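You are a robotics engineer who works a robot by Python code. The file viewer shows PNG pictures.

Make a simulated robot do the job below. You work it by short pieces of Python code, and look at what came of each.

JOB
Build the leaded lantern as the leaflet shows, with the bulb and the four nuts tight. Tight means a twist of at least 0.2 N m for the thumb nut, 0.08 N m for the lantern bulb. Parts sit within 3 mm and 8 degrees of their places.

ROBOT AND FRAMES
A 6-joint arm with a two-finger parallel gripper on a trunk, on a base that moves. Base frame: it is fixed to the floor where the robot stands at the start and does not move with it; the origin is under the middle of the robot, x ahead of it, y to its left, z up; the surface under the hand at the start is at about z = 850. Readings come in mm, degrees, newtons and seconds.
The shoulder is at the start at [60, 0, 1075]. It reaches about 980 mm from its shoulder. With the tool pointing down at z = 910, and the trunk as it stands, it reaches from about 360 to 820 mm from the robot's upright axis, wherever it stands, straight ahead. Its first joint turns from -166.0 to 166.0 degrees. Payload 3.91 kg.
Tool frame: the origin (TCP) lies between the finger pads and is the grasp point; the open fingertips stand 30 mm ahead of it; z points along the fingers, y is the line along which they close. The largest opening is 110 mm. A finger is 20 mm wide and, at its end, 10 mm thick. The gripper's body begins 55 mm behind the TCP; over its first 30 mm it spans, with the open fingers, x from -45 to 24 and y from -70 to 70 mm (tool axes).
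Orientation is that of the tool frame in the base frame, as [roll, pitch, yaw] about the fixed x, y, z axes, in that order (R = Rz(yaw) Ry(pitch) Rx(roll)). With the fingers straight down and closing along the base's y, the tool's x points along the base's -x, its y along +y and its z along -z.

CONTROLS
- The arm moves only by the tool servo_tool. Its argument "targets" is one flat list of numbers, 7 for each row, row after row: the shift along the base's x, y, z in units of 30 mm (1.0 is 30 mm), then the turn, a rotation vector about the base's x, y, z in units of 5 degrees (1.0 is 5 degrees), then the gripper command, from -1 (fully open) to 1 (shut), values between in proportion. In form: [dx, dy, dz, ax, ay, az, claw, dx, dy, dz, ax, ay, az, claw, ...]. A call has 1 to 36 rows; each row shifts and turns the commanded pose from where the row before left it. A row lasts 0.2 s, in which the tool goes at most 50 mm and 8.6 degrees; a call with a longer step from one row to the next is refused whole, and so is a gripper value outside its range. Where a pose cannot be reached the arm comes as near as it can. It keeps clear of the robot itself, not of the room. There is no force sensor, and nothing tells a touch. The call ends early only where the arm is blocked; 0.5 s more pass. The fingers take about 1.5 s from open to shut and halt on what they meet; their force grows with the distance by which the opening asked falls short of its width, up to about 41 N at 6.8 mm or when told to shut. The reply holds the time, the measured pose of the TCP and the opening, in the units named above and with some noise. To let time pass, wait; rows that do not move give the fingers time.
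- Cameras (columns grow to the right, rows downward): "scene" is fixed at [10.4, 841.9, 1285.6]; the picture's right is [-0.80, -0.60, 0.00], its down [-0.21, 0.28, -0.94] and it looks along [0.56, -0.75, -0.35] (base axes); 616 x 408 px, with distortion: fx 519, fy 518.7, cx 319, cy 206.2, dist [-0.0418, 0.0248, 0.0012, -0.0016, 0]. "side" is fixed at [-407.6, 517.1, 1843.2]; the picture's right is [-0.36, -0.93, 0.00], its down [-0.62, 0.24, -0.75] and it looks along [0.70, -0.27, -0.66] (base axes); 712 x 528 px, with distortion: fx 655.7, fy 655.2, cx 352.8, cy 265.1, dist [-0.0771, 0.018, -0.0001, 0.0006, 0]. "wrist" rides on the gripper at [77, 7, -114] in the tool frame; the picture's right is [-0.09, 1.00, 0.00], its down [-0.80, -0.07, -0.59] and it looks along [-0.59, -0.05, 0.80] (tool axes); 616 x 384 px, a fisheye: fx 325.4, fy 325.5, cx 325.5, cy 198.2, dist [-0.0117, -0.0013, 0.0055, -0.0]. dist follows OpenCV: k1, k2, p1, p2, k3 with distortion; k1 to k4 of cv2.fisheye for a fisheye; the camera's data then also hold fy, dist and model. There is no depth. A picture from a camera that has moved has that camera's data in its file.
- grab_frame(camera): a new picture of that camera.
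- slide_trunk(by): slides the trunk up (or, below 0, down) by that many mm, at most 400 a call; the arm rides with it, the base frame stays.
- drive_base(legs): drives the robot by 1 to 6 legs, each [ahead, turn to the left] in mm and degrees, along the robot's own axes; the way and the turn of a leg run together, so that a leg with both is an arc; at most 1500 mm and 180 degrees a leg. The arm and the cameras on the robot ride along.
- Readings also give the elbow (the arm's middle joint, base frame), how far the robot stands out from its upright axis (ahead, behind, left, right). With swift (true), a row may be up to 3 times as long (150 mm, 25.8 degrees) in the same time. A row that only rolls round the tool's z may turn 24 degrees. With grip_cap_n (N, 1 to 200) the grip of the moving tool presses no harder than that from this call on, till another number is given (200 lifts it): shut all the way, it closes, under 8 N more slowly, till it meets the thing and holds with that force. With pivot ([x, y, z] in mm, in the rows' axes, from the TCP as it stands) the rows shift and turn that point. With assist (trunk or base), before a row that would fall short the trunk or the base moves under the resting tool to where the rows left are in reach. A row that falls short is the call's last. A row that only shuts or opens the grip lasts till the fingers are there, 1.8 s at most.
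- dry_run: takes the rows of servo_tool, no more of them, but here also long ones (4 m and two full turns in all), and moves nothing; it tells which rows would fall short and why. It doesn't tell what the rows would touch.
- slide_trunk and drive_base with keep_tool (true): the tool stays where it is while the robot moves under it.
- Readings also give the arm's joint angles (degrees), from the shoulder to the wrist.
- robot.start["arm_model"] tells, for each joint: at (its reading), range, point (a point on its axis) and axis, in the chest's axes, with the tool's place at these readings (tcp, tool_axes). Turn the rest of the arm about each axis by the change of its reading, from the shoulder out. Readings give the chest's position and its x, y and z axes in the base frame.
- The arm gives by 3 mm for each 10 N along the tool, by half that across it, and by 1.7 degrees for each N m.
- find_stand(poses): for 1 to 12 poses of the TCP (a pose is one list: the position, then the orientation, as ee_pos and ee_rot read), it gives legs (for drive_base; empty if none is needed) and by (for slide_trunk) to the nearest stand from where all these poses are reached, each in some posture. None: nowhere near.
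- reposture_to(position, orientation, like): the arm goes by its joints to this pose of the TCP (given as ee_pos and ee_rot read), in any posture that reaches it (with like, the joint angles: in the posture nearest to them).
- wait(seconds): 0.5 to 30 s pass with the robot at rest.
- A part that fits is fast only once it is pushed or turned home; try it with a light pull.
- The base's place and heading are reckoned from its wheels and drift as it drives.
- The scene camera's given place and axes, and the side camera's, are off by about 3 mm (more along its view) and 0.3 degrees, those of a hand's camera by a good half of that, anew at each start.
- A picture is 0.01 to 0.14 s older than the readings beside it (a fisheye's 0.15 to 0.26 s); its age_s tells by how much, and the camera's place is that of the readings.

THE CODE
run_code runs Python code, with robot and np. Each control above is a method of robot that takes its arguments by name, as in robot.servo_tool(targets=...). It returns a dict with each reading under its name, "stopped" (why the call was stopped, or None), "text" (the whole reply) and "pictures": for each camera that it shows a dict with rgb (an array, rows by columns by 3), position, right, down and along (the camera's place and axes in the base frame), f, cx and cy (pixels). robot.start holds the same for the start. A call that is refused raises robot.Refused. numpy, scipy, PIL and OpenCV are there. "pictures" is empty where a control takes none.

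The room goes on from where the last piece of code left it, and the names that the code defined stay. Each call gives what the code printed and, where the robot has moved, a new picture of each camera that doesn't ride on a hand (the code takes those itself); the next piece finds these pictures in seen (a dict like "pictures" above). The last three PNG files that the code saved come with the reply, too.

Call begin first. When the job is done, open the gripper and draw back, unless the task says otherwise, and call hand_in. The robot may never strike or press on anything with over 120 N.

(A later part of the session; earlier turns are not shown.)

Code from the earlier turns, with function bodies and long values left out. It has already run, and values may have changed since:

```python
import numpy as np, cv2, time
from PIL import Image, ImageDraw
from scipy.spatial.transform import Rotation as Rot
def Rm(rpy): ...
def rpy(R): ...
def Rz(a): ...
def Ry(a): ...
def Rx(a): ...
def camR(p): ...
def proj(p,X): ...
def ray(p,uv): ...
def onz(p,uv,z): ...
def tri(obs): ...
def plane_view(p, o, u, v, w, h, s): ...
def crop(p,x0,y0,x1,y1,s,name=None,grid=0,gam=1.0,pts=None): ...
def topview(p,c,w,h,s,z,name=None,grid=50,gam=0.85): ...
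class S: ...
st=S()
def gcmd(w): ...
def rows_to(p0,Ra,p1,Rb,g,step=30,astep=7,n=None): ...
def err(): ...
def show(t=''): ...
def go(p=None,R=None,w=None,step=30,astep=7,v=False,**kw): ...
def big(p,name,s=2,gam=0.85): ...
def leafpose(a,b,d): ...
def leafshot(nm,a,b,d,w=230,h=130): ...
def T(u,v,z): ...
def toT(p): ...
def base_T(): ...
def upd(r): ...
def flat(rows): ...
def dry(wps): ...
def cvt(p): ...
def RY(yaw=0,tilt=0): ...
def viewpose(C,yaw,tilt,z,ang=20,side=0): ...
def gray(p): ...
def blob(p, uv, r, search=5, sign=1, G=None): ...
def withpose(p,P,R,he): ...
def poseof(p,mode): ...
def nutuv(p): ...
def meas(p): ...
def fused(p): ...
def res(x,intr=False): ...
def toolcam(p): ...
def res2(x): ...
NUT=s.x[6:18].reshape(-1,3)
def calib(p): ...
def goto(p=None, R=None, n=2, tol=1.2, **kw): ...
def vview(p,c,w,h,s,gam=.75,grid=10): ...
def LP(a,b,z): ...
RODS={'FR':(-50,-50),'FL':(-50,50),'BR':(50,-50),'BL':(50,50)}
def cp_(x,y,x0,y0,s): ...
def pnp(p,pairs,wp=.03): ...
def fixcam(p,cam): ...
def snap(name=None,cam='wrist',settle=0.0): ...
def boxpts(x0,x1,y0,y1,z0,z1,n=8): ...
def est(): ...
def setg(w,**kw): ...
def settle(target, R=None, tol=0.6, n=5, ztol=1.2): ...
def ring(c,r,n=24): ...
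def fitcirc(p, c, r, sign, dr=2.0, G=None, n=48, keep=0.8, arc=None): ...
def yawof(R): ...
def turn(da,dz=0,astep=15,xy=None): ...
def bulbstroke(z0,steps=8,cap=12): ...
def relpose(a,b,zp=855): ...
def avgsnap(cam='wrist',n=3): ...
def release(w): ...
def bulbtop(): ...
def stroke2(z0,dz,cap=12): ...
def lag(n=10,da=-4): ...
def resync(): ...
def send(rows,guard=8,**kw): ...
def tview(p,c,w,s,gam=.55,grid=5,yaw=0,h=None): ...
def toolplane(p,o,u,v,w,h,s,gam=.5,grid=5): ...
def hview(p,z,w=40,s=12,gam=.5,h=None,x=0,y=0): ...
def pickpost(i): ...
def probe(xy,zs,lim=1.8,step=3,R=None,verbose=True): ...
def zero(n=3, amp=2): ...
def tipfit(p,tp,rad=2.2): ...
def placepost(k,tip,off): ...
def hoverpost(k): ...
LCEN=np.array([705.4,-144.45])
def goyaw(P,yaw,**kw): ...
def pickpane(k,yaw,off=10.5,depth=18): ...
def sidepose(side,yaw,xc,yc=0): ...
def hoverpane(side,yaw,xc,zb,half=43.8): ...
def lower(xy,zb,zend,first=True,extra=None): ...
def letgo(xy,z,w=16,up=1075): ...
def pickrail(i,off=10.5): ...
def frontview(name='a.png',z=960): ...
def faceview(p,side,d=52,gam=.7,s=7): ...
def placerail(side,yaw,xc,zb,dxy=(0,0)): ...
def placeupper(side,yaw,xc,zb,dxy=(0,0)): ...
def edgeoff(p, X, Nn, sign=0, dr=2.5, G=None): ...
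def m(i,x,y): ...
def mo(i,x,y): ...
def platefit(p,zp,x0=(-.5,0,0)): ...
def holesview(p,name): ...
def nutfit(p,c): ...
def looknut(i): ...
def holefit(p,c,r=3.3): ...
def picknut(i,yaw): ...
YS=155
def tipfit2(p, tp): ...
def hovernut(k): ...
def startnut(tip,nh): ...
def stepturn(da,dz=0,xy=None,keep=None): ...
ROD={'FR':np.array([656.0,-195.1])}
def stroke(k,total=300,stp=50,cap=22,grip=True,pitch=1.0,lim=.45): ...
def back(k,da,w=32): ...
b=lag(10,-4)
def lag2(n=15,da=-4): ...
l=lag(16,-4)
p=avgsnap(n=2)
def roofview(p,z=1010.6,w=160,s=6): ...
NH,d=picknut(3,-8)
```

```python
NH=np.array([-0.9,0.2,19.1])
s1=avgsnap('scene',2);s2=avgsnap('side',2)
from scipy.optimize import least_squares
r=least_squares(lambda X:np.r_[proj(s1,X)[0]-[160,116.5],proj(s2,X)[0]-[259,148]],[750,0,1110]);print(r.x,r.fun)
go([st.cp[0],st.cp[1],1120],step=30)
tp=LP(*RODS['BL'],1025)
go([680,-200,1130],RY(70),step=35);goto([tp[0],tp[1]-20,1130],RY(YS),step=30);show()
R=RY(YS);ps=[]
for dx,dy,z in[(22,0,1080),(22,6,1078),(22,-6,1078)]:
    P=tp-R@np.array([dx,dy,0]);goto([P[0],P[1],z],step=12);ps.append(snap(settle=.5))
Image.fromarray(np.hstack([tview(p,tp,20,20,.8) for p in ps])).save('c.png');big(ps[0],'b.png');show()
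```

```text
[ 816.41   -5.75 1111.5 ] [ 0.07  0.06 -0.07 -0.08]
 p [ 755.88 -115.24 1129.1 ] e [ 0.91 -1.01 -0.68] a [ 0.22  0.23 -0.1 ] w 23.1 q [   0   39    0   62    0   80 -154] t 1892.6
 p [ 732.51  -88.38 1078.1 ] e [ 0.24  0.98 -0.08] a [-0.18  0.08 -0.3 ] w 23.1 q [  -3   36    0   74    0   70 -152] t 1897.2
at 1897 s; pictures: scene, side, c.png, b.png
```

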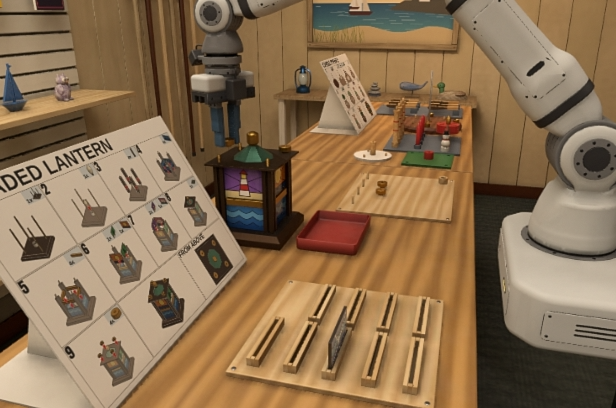

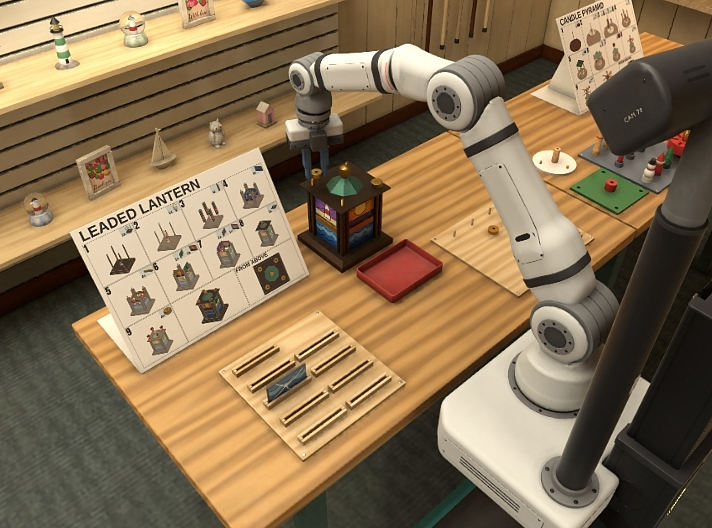

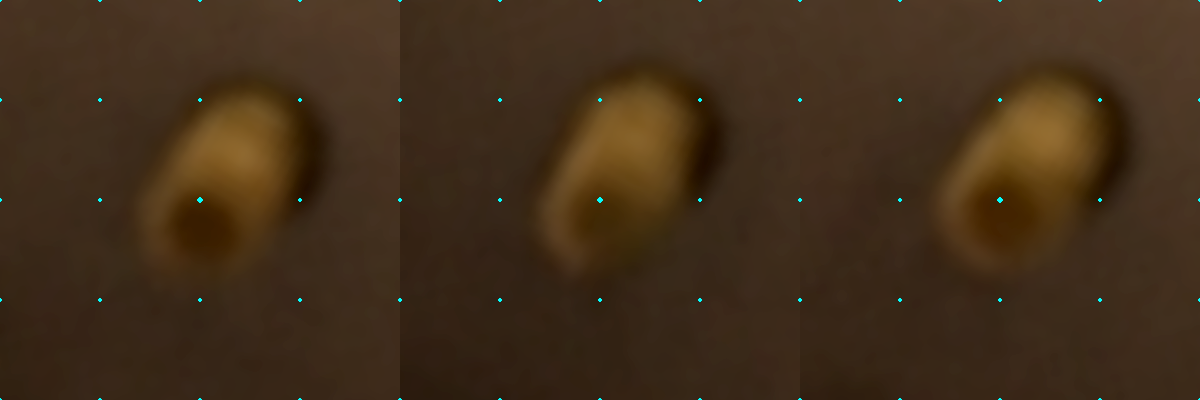

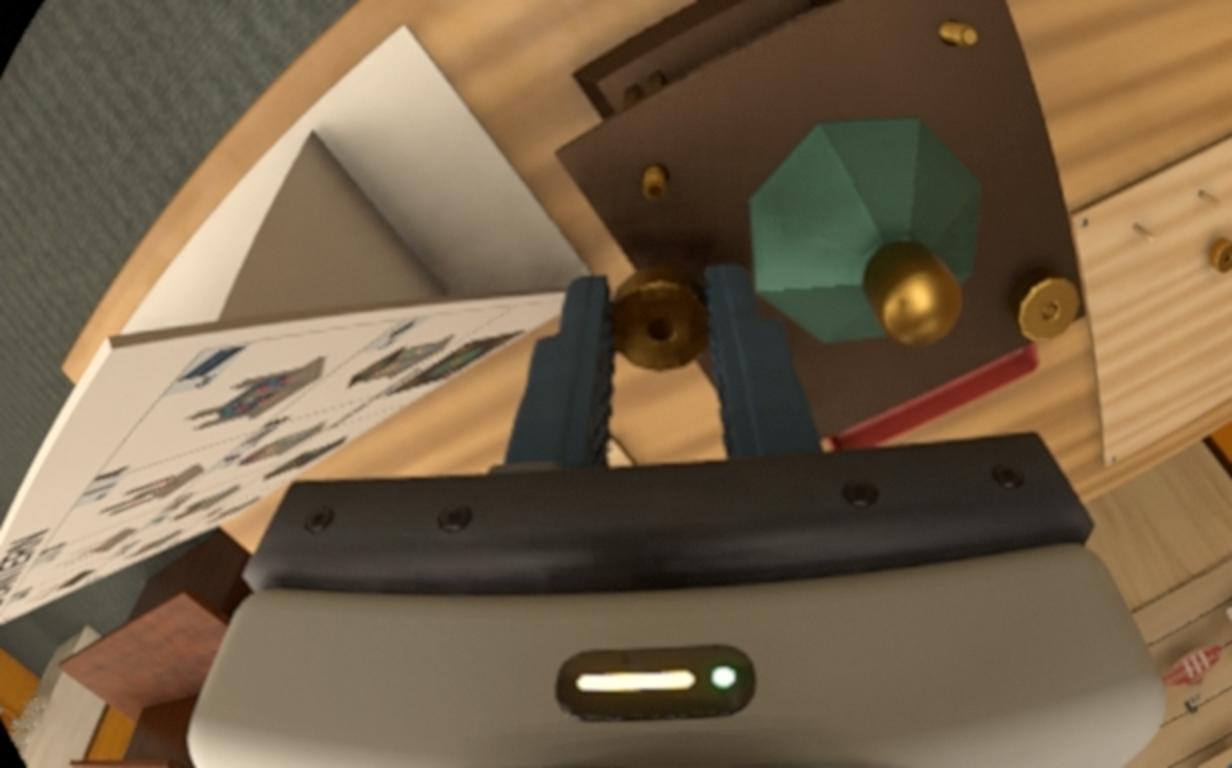

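```python
ROD['BL']=np.array([754.0,-93.9])
xy,p=startnut(ROD['BL'],NH)
```

```text
(array([0.76, 0.17, 0.01]), array([-0.17,  0.08, -0.25]))
1059.5 [ 0.87 -0.53  0.47] [-0.18  0.06 -0.25] 23.1
1058 [ 1.83  0.2  -0.31] [-0.2   0.1  -0.26] 23.1
1056.5 [ 0.57 -0.59 -0.54] [-0.17  0.12 -0.25] 23.1
1055 [ 0.86  0.53 -0.33] [-0.18  0.06 -0.23] 23.1
1053.5 [-0.6   0.23 -0.59] [-0.14  0.09 -0.26] 23.1
1052 [ 0.78  0.06 -0.48] [-0.16  0.05 -0.24] 23.1
1050.5 [ 1.14 -0.03  0.19] [-0.16  0.08 -0.25] 23.1
1049 [ 0.31  0.1  -0.28] [-0.1   0.09 -0.3 ] 23.1
1047.5 [0.57 0.1  0.43] [-0.12 -0.06  0.23] 23.1
stop at [ 755.47  -94.   1047.93] nut bottom 1014.6257580580289 (array([-2.  ,  0.31, 19.1 ]), np.float64(2.346769977690966), np.float64(0.2857259513068337), np.float64(0.7291666666666666))
at 1915 s; pictures: scene, side, a.png
```

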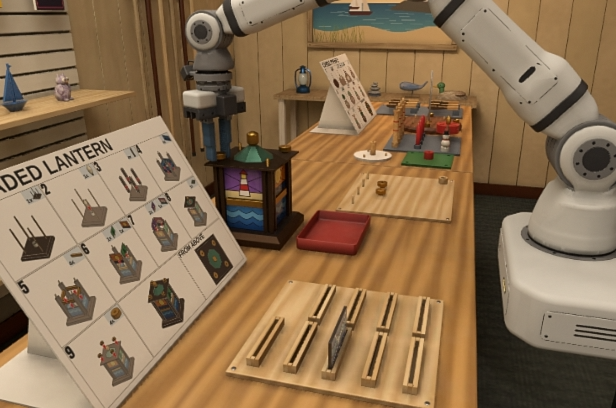

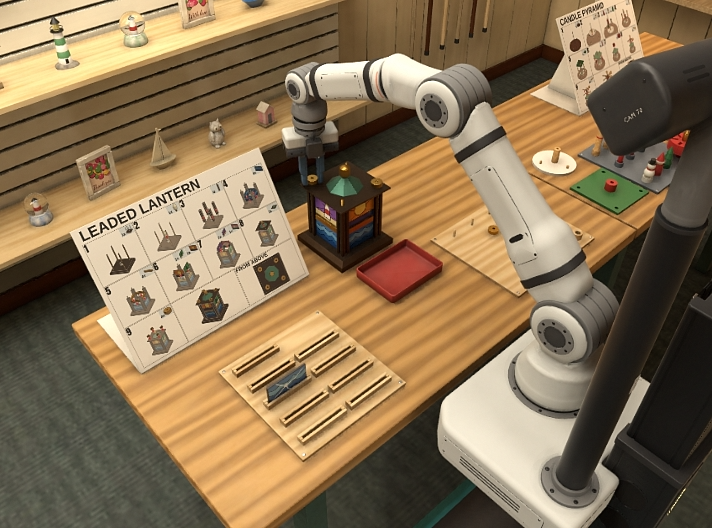

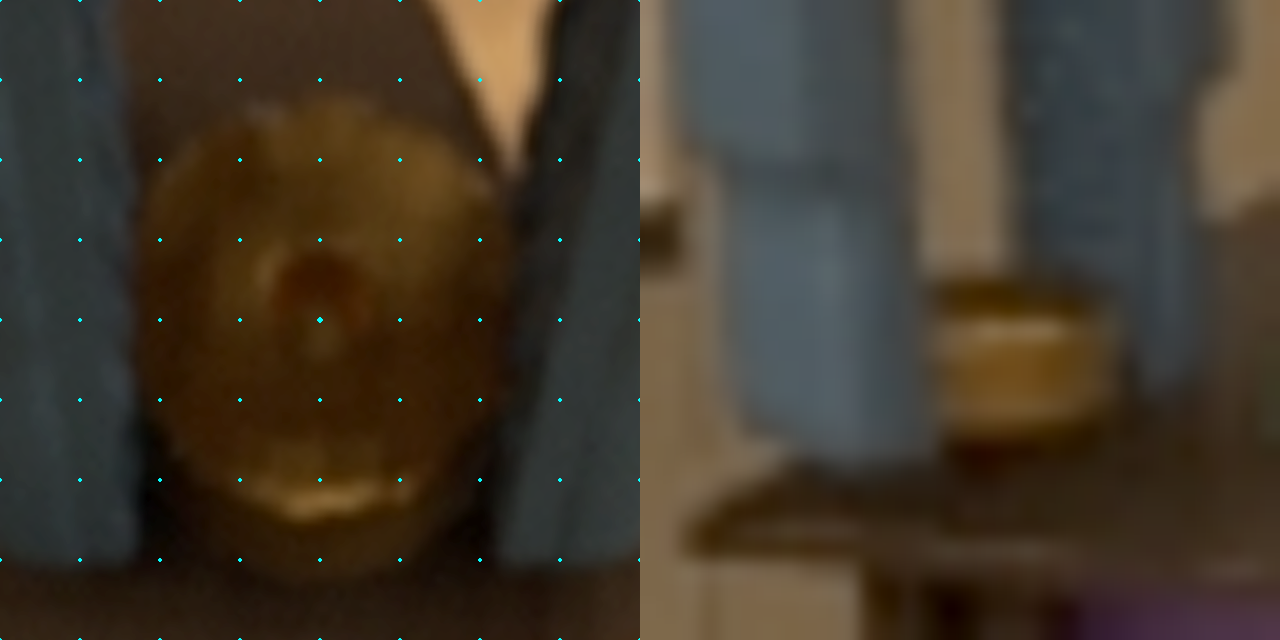

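```python
def first(k,nh):
    K=[];Ps=[]
    go(st.cp+[0,0,-.6],step=2)
    for i in range(7):
        y=yawof(st.cR)-45;xy=(np.r_[ROD[k],0]-RY(y)@np.r_[nh[:2],0])[:2]
        p,e,a=stepturn(-45,-0.19,xy,K);Ps.append(p['P']+p['R']@np.r_[nh[:2],0])
    print('axis',np.mean(Ps,0))
    z=p['P'][2]
    for dz in [1,2.5,0]:
        go([st.cp[0],st.cp[1],z+dz],step=2);p=snap(settle=.5);print('pull',dz,p['P'],p['P']-st.cp)
    Image.fromarray(np.vstack([np.hstack([hview(p,19.4,36,10,.7) for p in (K+K)[j*4:j*4+4]]) for j in range(2)])).save('a.png')
    return np.mean(Ps,0)
ax=first('BL',NH)
```

```text
yaw 110 z 1049.06 e [0.15 0.08 2.35] a [ 0.02  0.   -0.02] w 23.1 hole [-0.86 -0.01 19.4 ]
yaw 65 z 1048.89 e [0.02 0.47 2.37] a [-0.02  0.01 -0.11] w 23.1 hole [-0.85  0.12 19.4 ]
yaw 20 z 1046.86 e [-0.66  0.12  0.53] a [ 0.07 -0.14  0.04] w 23.1 hole [-1.03  0.24 19.4 ]
yaw -25 z 1048.64 e [1.24 0.42 2.5 ] a [-0.1  -0.09  0.05] w 23.1 hole [-1.19 -0.35 19.4 ]
yaw -70 z 1047.87 e [ 0.62 -0.35  1.92] a [-0.23 -0.11  0.05] w 23.1 hole [ 0.47  0.38 19.4 ]
yaw -115 z 1048.10 e [0.11 0.23 2.34] a [-0.1  -0.03 -0.08] w 23.1 hole [ 0.43  0.25 19.4 ]
yaw -160 z 1047.32 e [ 0.03 -0.25  1.75] a [-0.12 -0.08  0.01] w 23.1 hole [ 0.33  0.46 19.4 ]
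axis [ 754.22  -93.79 1048.11]
pull 1 [ 754.81  -93.66 1047.32] [ 0.03 -0.26 -1.  ]
pull 2.5 [ 754.82  -93.56 1047.29] [ 0.04 -0.16 -2.53]
pull 0 [ 754.84  -93.54 1047.29] [ 0.06 -0.13 -0.03]
at 1929 s; pictures: scene, side, a.png
```

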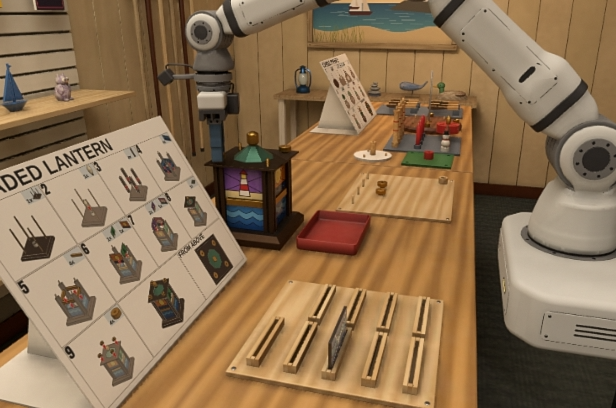

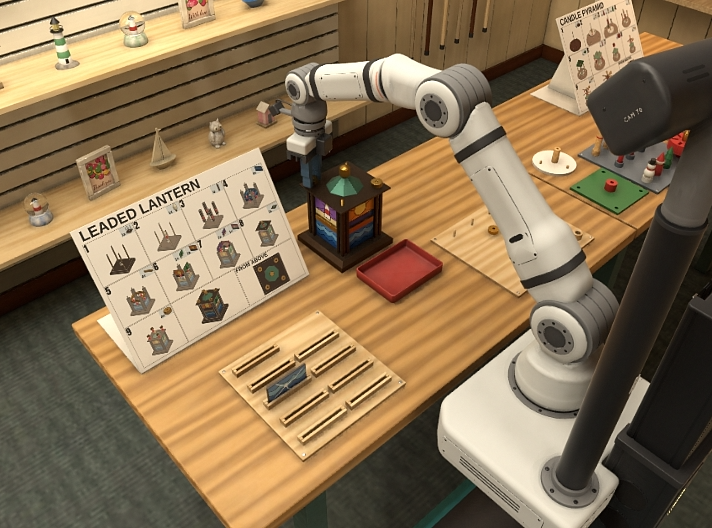

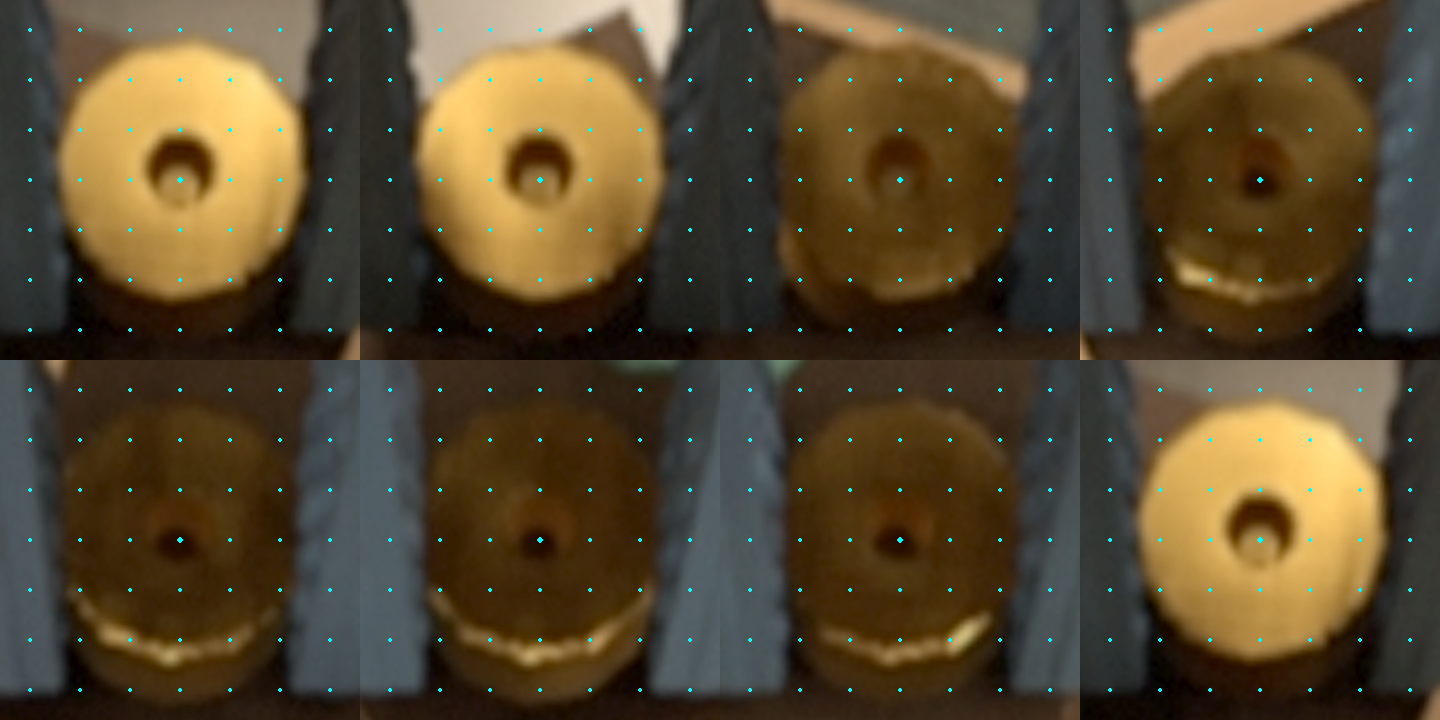

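```python
ROD['BL']=np.array([754.2,-93.8])
def stroke2(k,zg,total=300,stp=30,cap=22,pitch=1.4,lim=.5,y0=140):
    xy=ROD[k]
    setg(32);turn(y0-yawof(st.cR),zg-st.cp[2],22,xy);zero(3,1)
    setg(0,grip_cap_n=cap);p=snap(settle=.5);print('grip',p['P'],st.w)
    done=0;ez=0;K=[];o=[]
    while done<total-1e-6:
        da=min(stp,total-done)
        dz=-pitch*da/360+np.clip((ez-.4)*.3,-.3,.3)
        turn(-da,dz,10,xy);done+=da
        p=snap();e=p['P']-st.cp;a=Rot.from_matrix(p['R']@st.cR.T).as_rotvec(degrees=True);ez=e[2]
        p=snap(settle=.5);K.append(p);o.append([*p['P'],a[2],st.w])
        if a[2]>lim: print('LAG at yaw',yawof(st.cR));break
    o=np.array(o);print('z',o[:,2].round(1),'\nlag',o[:,3],'\nw',o[:,4],'\nmean xy',o[:,:2].mean(0))
    Image.fromarray(np.vstack([np.hstack([hview(p,19.4,36,10,.7) for p in (K*10)[j*5:j*5+5]]) for j in range(2)])).save('a.png')
    return done>=total-1e-6 and a[2]<=lim
for zg in (1046.8,1045.6,1044.5):
    if not stroke2('BL',zg): break
```

```text
grip [ 753.74  -93.57 1046.82] 24.7
z [1046.7 1046.6 1046.4 1045.1 1045.8 1045.4 1045.5 1045.4 1044.9 1045.5] 
lag [-0.24 -0.18 -0.11 -0.12 -0.21  0.26  0.04  0.23  0.22  0.08] 
w [24.7 24.7 24.7 24.7 24.7 24.7 24.7 24.6 24.6 24.6] 
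mean xy [753.9  -93.41]
grip [ 754.52  -93.09 1045.72] 25.1
z [1045.7 1045.1 1045.7 1045.4 1045.2 1045.  1044.8 1044.7 1044.9 1044.8] 
lag [ 0.05  0.15  0.25  0.2   0.05  0.37  0.2   0.12 -0.02  0.15] 
w [23.5 23.5 23.5 23.5 23.5 23.5 23.5 23.5 23.5 23.5] 
mean xy [753.95 -93.76]
grip [ 755.11  -93.21 1044.94] 24.8
z [1044.3 1045.6 1044.8 1044.  1044.7 1043.5 1043.8 1044.2 1043.7 1043.5] 
lag [ 0.34  0.21  0.13  0.42  0.23  0.11  0.02  0.14  0.1  -0.07] 
w [24.8 24.8 24.8 24.8 24.8 24.8 24.8 24.8 24.8 24.8] 
mean xy [754.75 -93.76]
at 2000 s; pictures: scene, side, a.png
```

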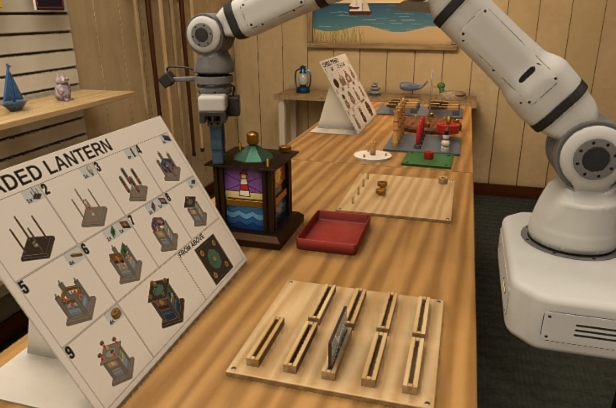

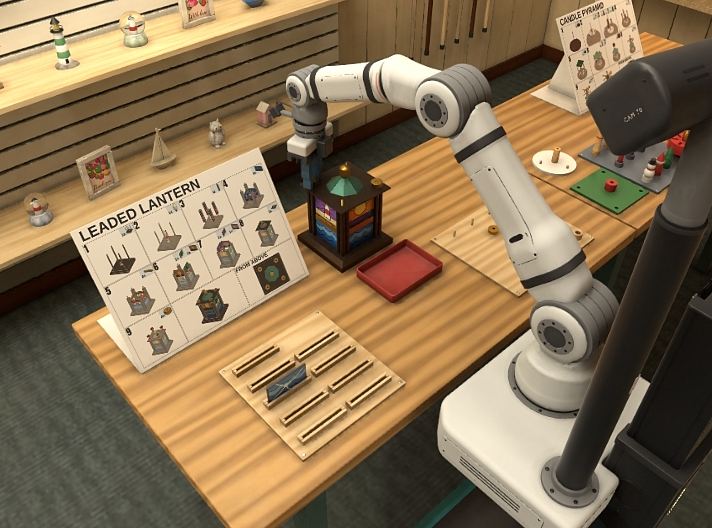

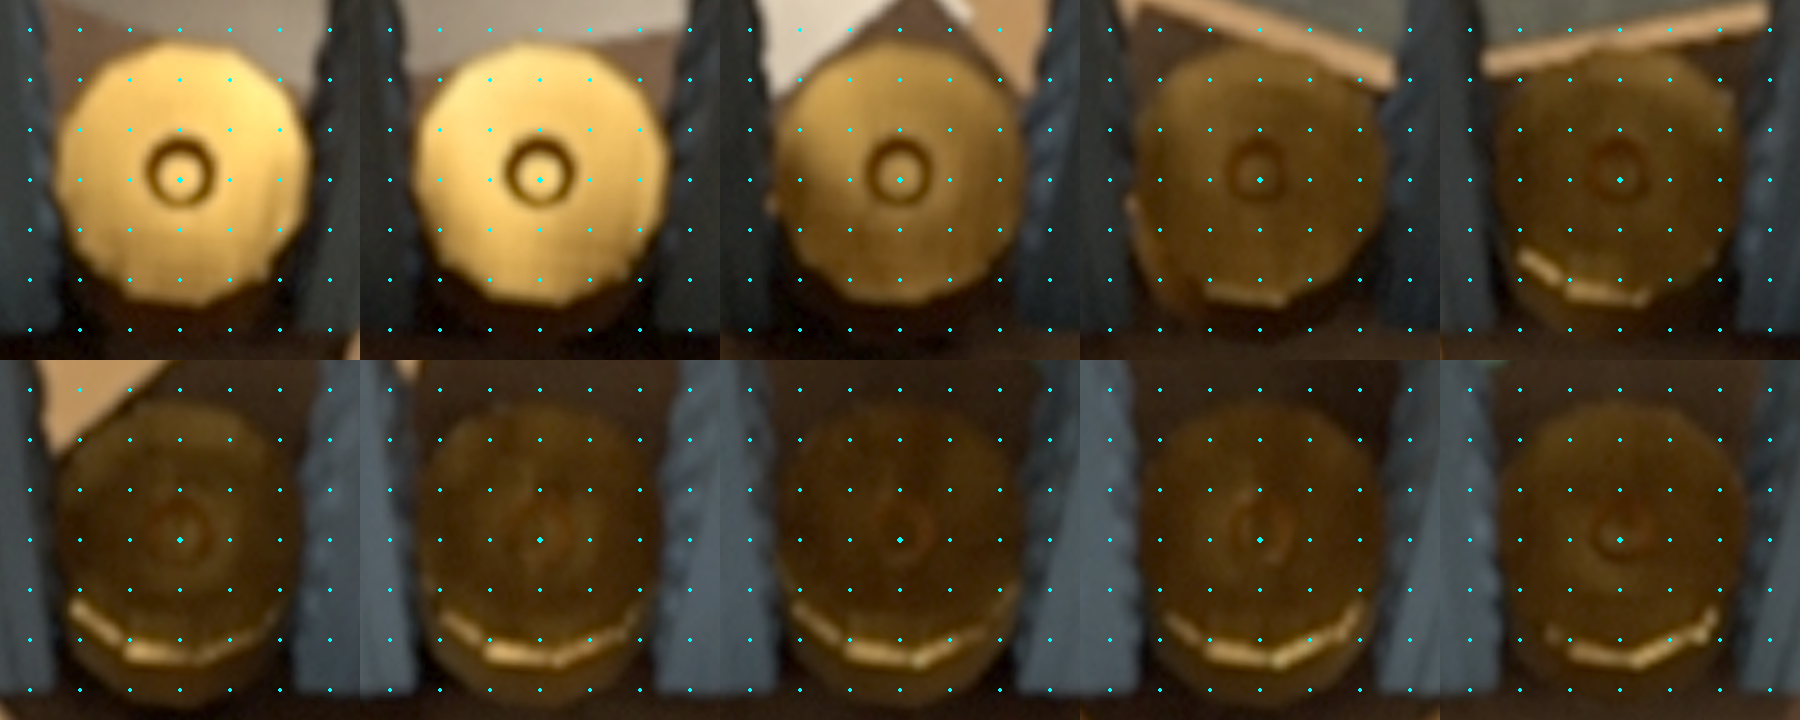

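```python
if stroke2('BL',1044.0,stp=20,lim=.55): stroke2('BL',1043.5,stp=20,total=200,lim=.55,pitch=.8)
```

```text
grip [ 753.38  -93.43 1043.36] 25.1
LAG at yaw -79.99999999999994
z [1043.4 1042.7 1043.  1042.3 1042.9 1042.3 1043.1 1043.6 1043.4 1043.  1042.3] 
lag [ 0.14  0.16  0.12 -0.03  0.41  0.05  0.03  0.02  0.24  0.46  0.59] 
w [25.1 25.1 25.  23.4 23.4 23.4 23.4 23.4 23.4 23.4 23.4] 
mean xy [754.   -93.29]
at 2022 s; pictures: scene, side, a.png
```

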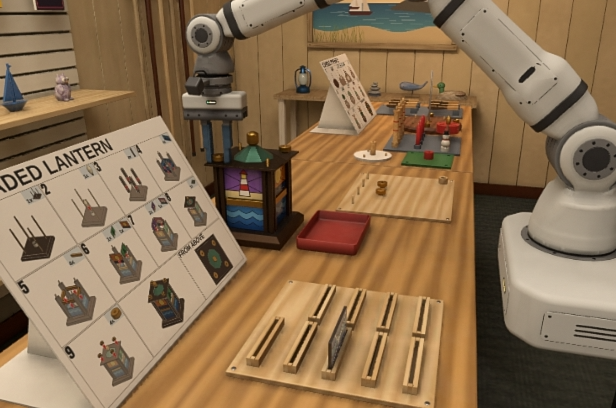

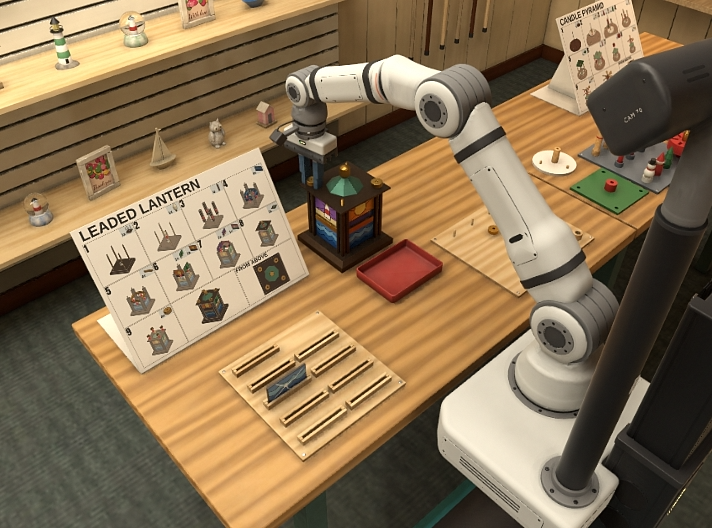

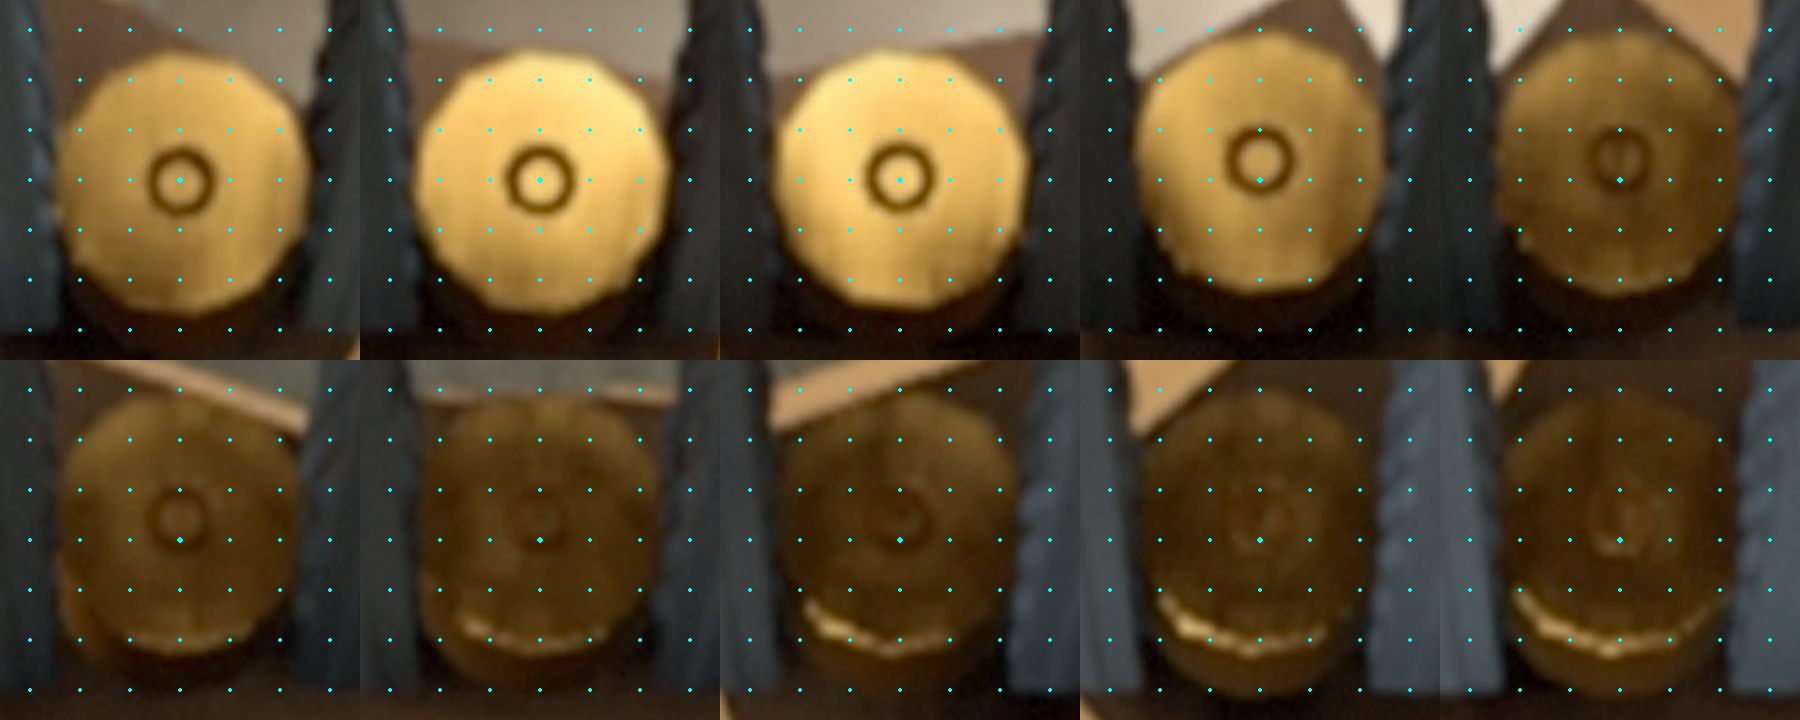

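```python
o=lag2(18,-4);print(yawof(st.cR),st.q)
```

```text
[0.4  0.3  0.3  0.32 0.27 0.28 0.31 0.35 0.58 0.66 0.59 0.36 0.44 0.74 0.67 0.6  0.78 0.41] [23.4 23.4 23.4 23.4 23.4 23.4 23.4 23.4 23.4 23.4 23.4 23.4 23.4 23.4 23.5 23.5 23.5 23.5] mean 0.465 +- 0.040
-151.99999999999994 [-2.0, 41.1, 0.0, 71.0, 0.0, 67.6, 154.2]
at 2032 s; pictures: scene, side
```

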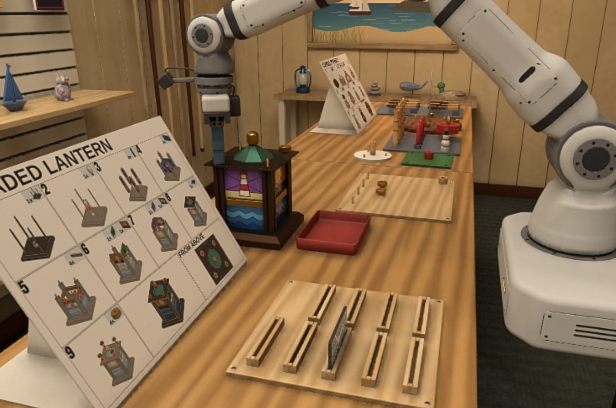

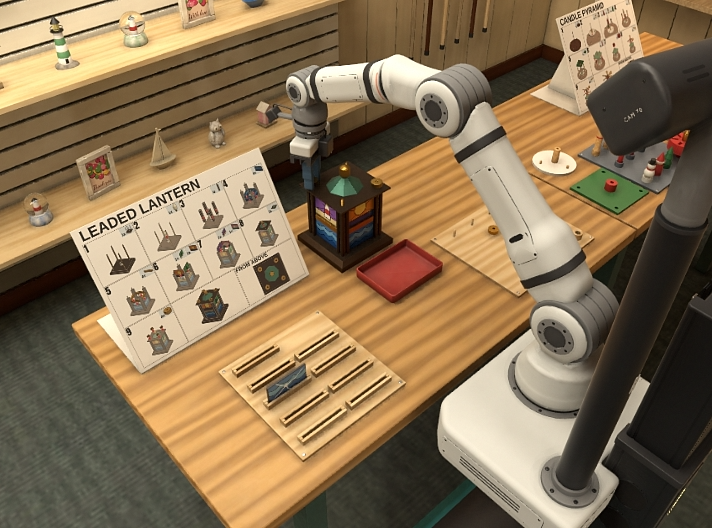

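```python
def finish(k,cap=25,nmax=40,y0=140,goal=.42):
    setg(32);turn(y0-yawof(st.cR),1043.5-st.cp[2],22,ROD[k]);zero(3,1)
    b=lag2(10,-4)[:,0].mean()
    setg(0,grip_cap_n=cap);o=[];K=[]
    for i in range(nmax):
        turn(-4,0,4);p=snap();e=Rot.from_matrix(p['R']@st.cR.T).as_rotvec(degrees=True)[2];o.append(((e-b)/1.7,st.w));K.append(p)
        if i>=5 and np.mean([x[0] for x in o[-5:]])>goal: break
    o=np.array(o);print('torque',o[:,0],'\nw',o[:,1],'last5',o[-5:,0].mean(),'yaw',yawof(st.cR),p['P'])
    return o,K
o,K=finish('BL')
```

```text
[ 0.22 -0.01  0.4   0.28  0.32  0.13 -0.08  0.35  0.4   0.3 ] [32.4 32.4 32.4 32.4 32.4 32.4 32.4 32.4 32.4 32.4] mean 0.231 +- 0.050
torque [ 0.19  0.1   0.1   0.08 -0.12  0.02  0.27  0.16  0.15  0.29  0.31  0.13  0.33  0.24  0.16  0.36  0.22  0.32  0.26  0.2   0.35  0.34  0.25  0.27  0.36  0.39
  0.38  0.46  0.38  0.28  0.1   0.32  0.08  0.26  0.03  0.02 -0.02 -0.14 -0.18  0.25] 
w [25.2 24.7 24.6 24.2 23.8 23.2 23.1 23.1 23.1 23.1 23.1 23.1 23.1 23.1 23.2 23.1 23.1 23.2 23.2 23.2 23.2 23.2 23.2 23.2 23.2 23.2 23.2 23.2 23.7 24.2 24.5
 24.6 24.9 24.9 24.9 24.8 24.6 24.2 23.7 23.3] last5 -0.013552369277812826 yaw -59.999999999999986 [ 754.17  -93.26 1042.95]
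at 2068 s; pictures: scene, side
```

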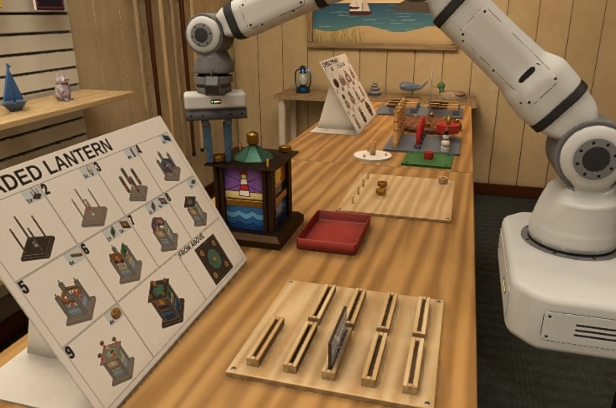

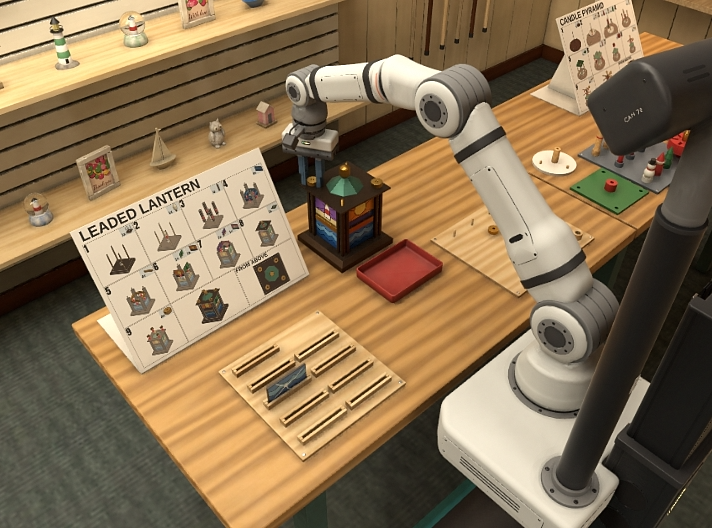

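```python
o=lag2(4,-4)
setg(32);go([st.cp[0],st.cp[1],1075],step=8,grip_cap_n=200);go([st.cp[0],st.cp[1],1130])
goyaw([660,-200,1130],0)
f=looknut(1)
```

```text
[0.88 0.89 0.74 0.48] [23.4 23.4 24.1 24.4] mean 0.747 +- 0.083
[(array([ 489.83, -426.7 ,  871.65]), np.float64(12.320415102095156), np.float64(0.1617483980689463)), (array([ 489.87, -426.63,  871.65]), np.float64(14.402254388863206), np.float64(0.15079476720950355))]
at 2083 s; pictures: scene, side, c.png
```

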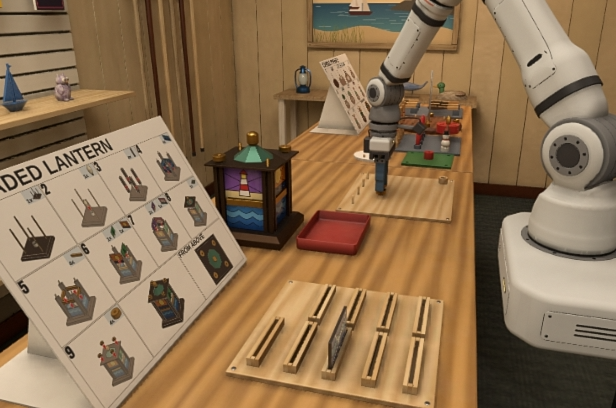

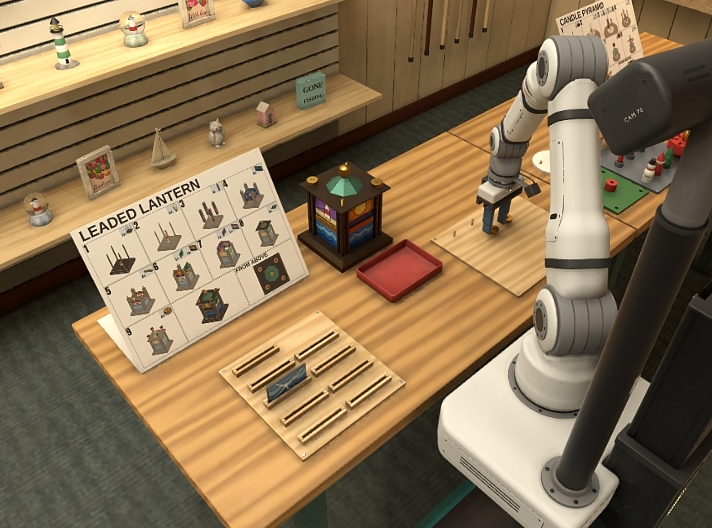

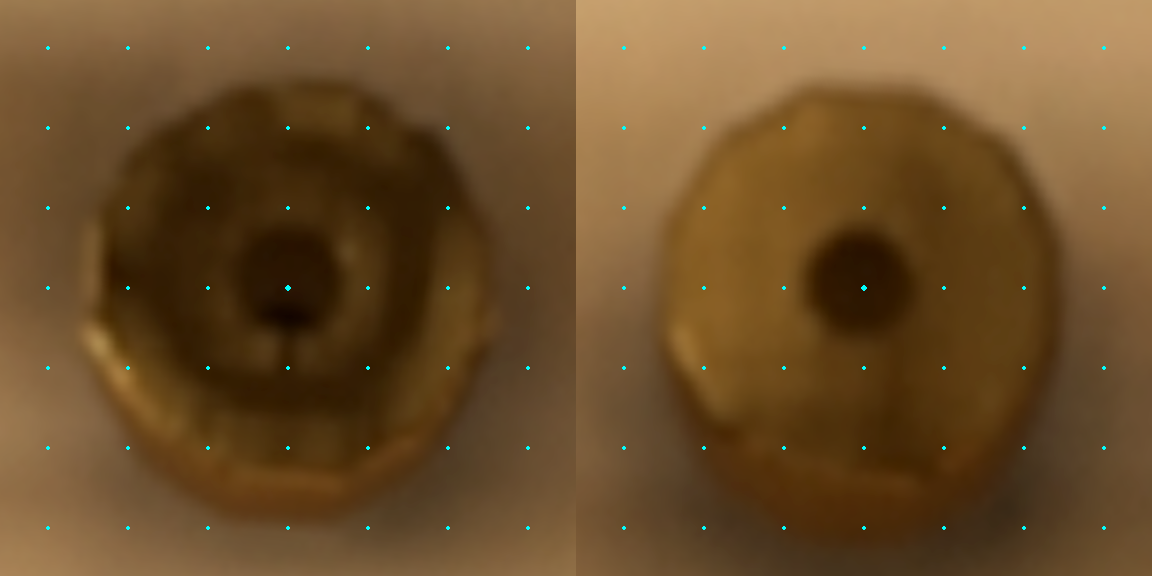

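```python
NUT[1][:2]=[490.3,-426.6]
setg(35)
NH,d=picknut(1,-1);print(NH)
def hover2(k):
    go([st.cp[0],st.cp[1],1130],step=30)
    tp=LP(*RODS[k],1025)
    go([(st.cp[0]+tp[0])/2,(st.cp[1]+tp[1])/2,1130],RY(75),step=35);goto([tp[0],tp[1],1130],RY(YS),step=30)
    R=RY(YS);ps=[]
    for dx,dy,z in[(22,0,1080),(22,5,1078),(22,-5,1078),(20,0,1076)]:
        P=tp-R@np.array([dx,dy,0])
        assert np.hypot(*(P[:2]-LCEN[:2]))>46 or z>=1100,P
        goto([P[0],P[1],z],step=12);ps.append(snap(settle=.5))
    Image.fromarray(np.hstack([tview(p,tp,20,20,.8) for p in ps])).save('c.png');big(ps[0],'b.png');show();print(tp)
for k in ('BR','FL'):
    tp=LP(*RODS[k],1025)
    print(k,[np.hypot(*((tp-RY(YS)@np.array([22,dy,0]))[:2]-LCEN[:2])) for dy in (-5,0,5)])
```

```text
(array([0.5 , 0.61, 0.82]), array([-0.11,  0.05,  0.29]))
grip [ 490.48 -426.47  890.5 ] 23.3
[(array([-0.04,  0.01, 18.8 ]), np.float64(3.1826719949128845), np.float64(0.09265636707993188), np.float64(1.0)), (array([-0.02,  0.24, 18.8 ]), np.float64(3.1575666561067615), np.float64(0.11703938148232698), np.float64(0.8333333333333334)), (array([ 0.74, -0.07, 18.8 ]), np.float64(3.9833647572860755), np.float64(0.26335758146911903), np.float64(0.5833333333333334))] 23.3
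[ 0.74 -0.07 18.8 ]
BR [np.float64(52.96604616150178), np.float64(50.46823300583067), np.float64(48.35993216992033)]
FL [np.float64(90.62338524916), np.float64(91.7657749777617), np.float64(93.16285182689887)]
at 2102 s; pictures: scene, side, a.png
```

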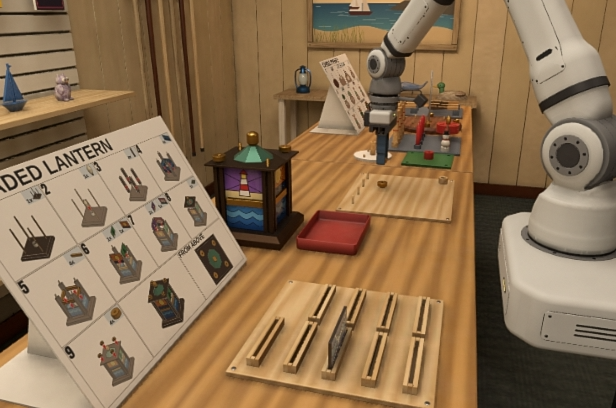

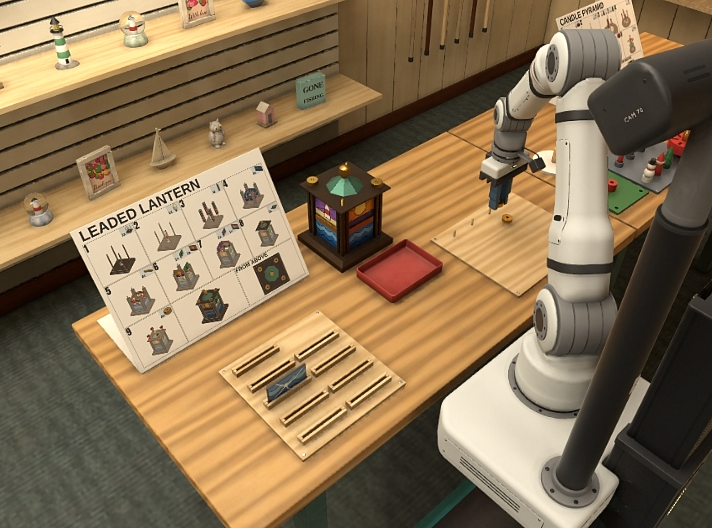

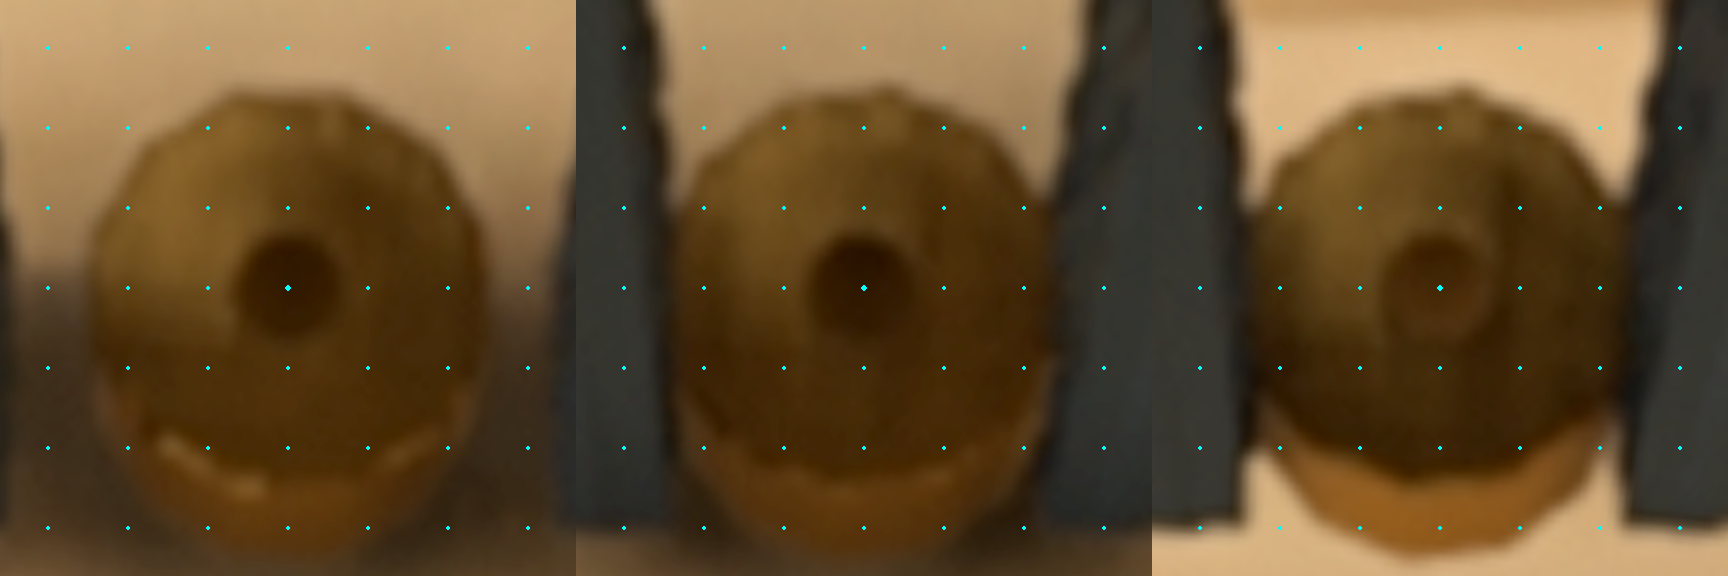

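```python
NH=np.array([0,0.22,18.8]);hover2('BR')
```

```text
p [ 737.55 -187.4  1076.8 ] e [ 0.08 -1.35  0.52] a [-0.27  0.13  0.3 ] w 23.3 q [   6   38    0   72    0   70 -161] t 2114.2
[ 756.03 -193.81 1025.  ]
at 2114 s; pictures: scene, side, c.png, b.png
```

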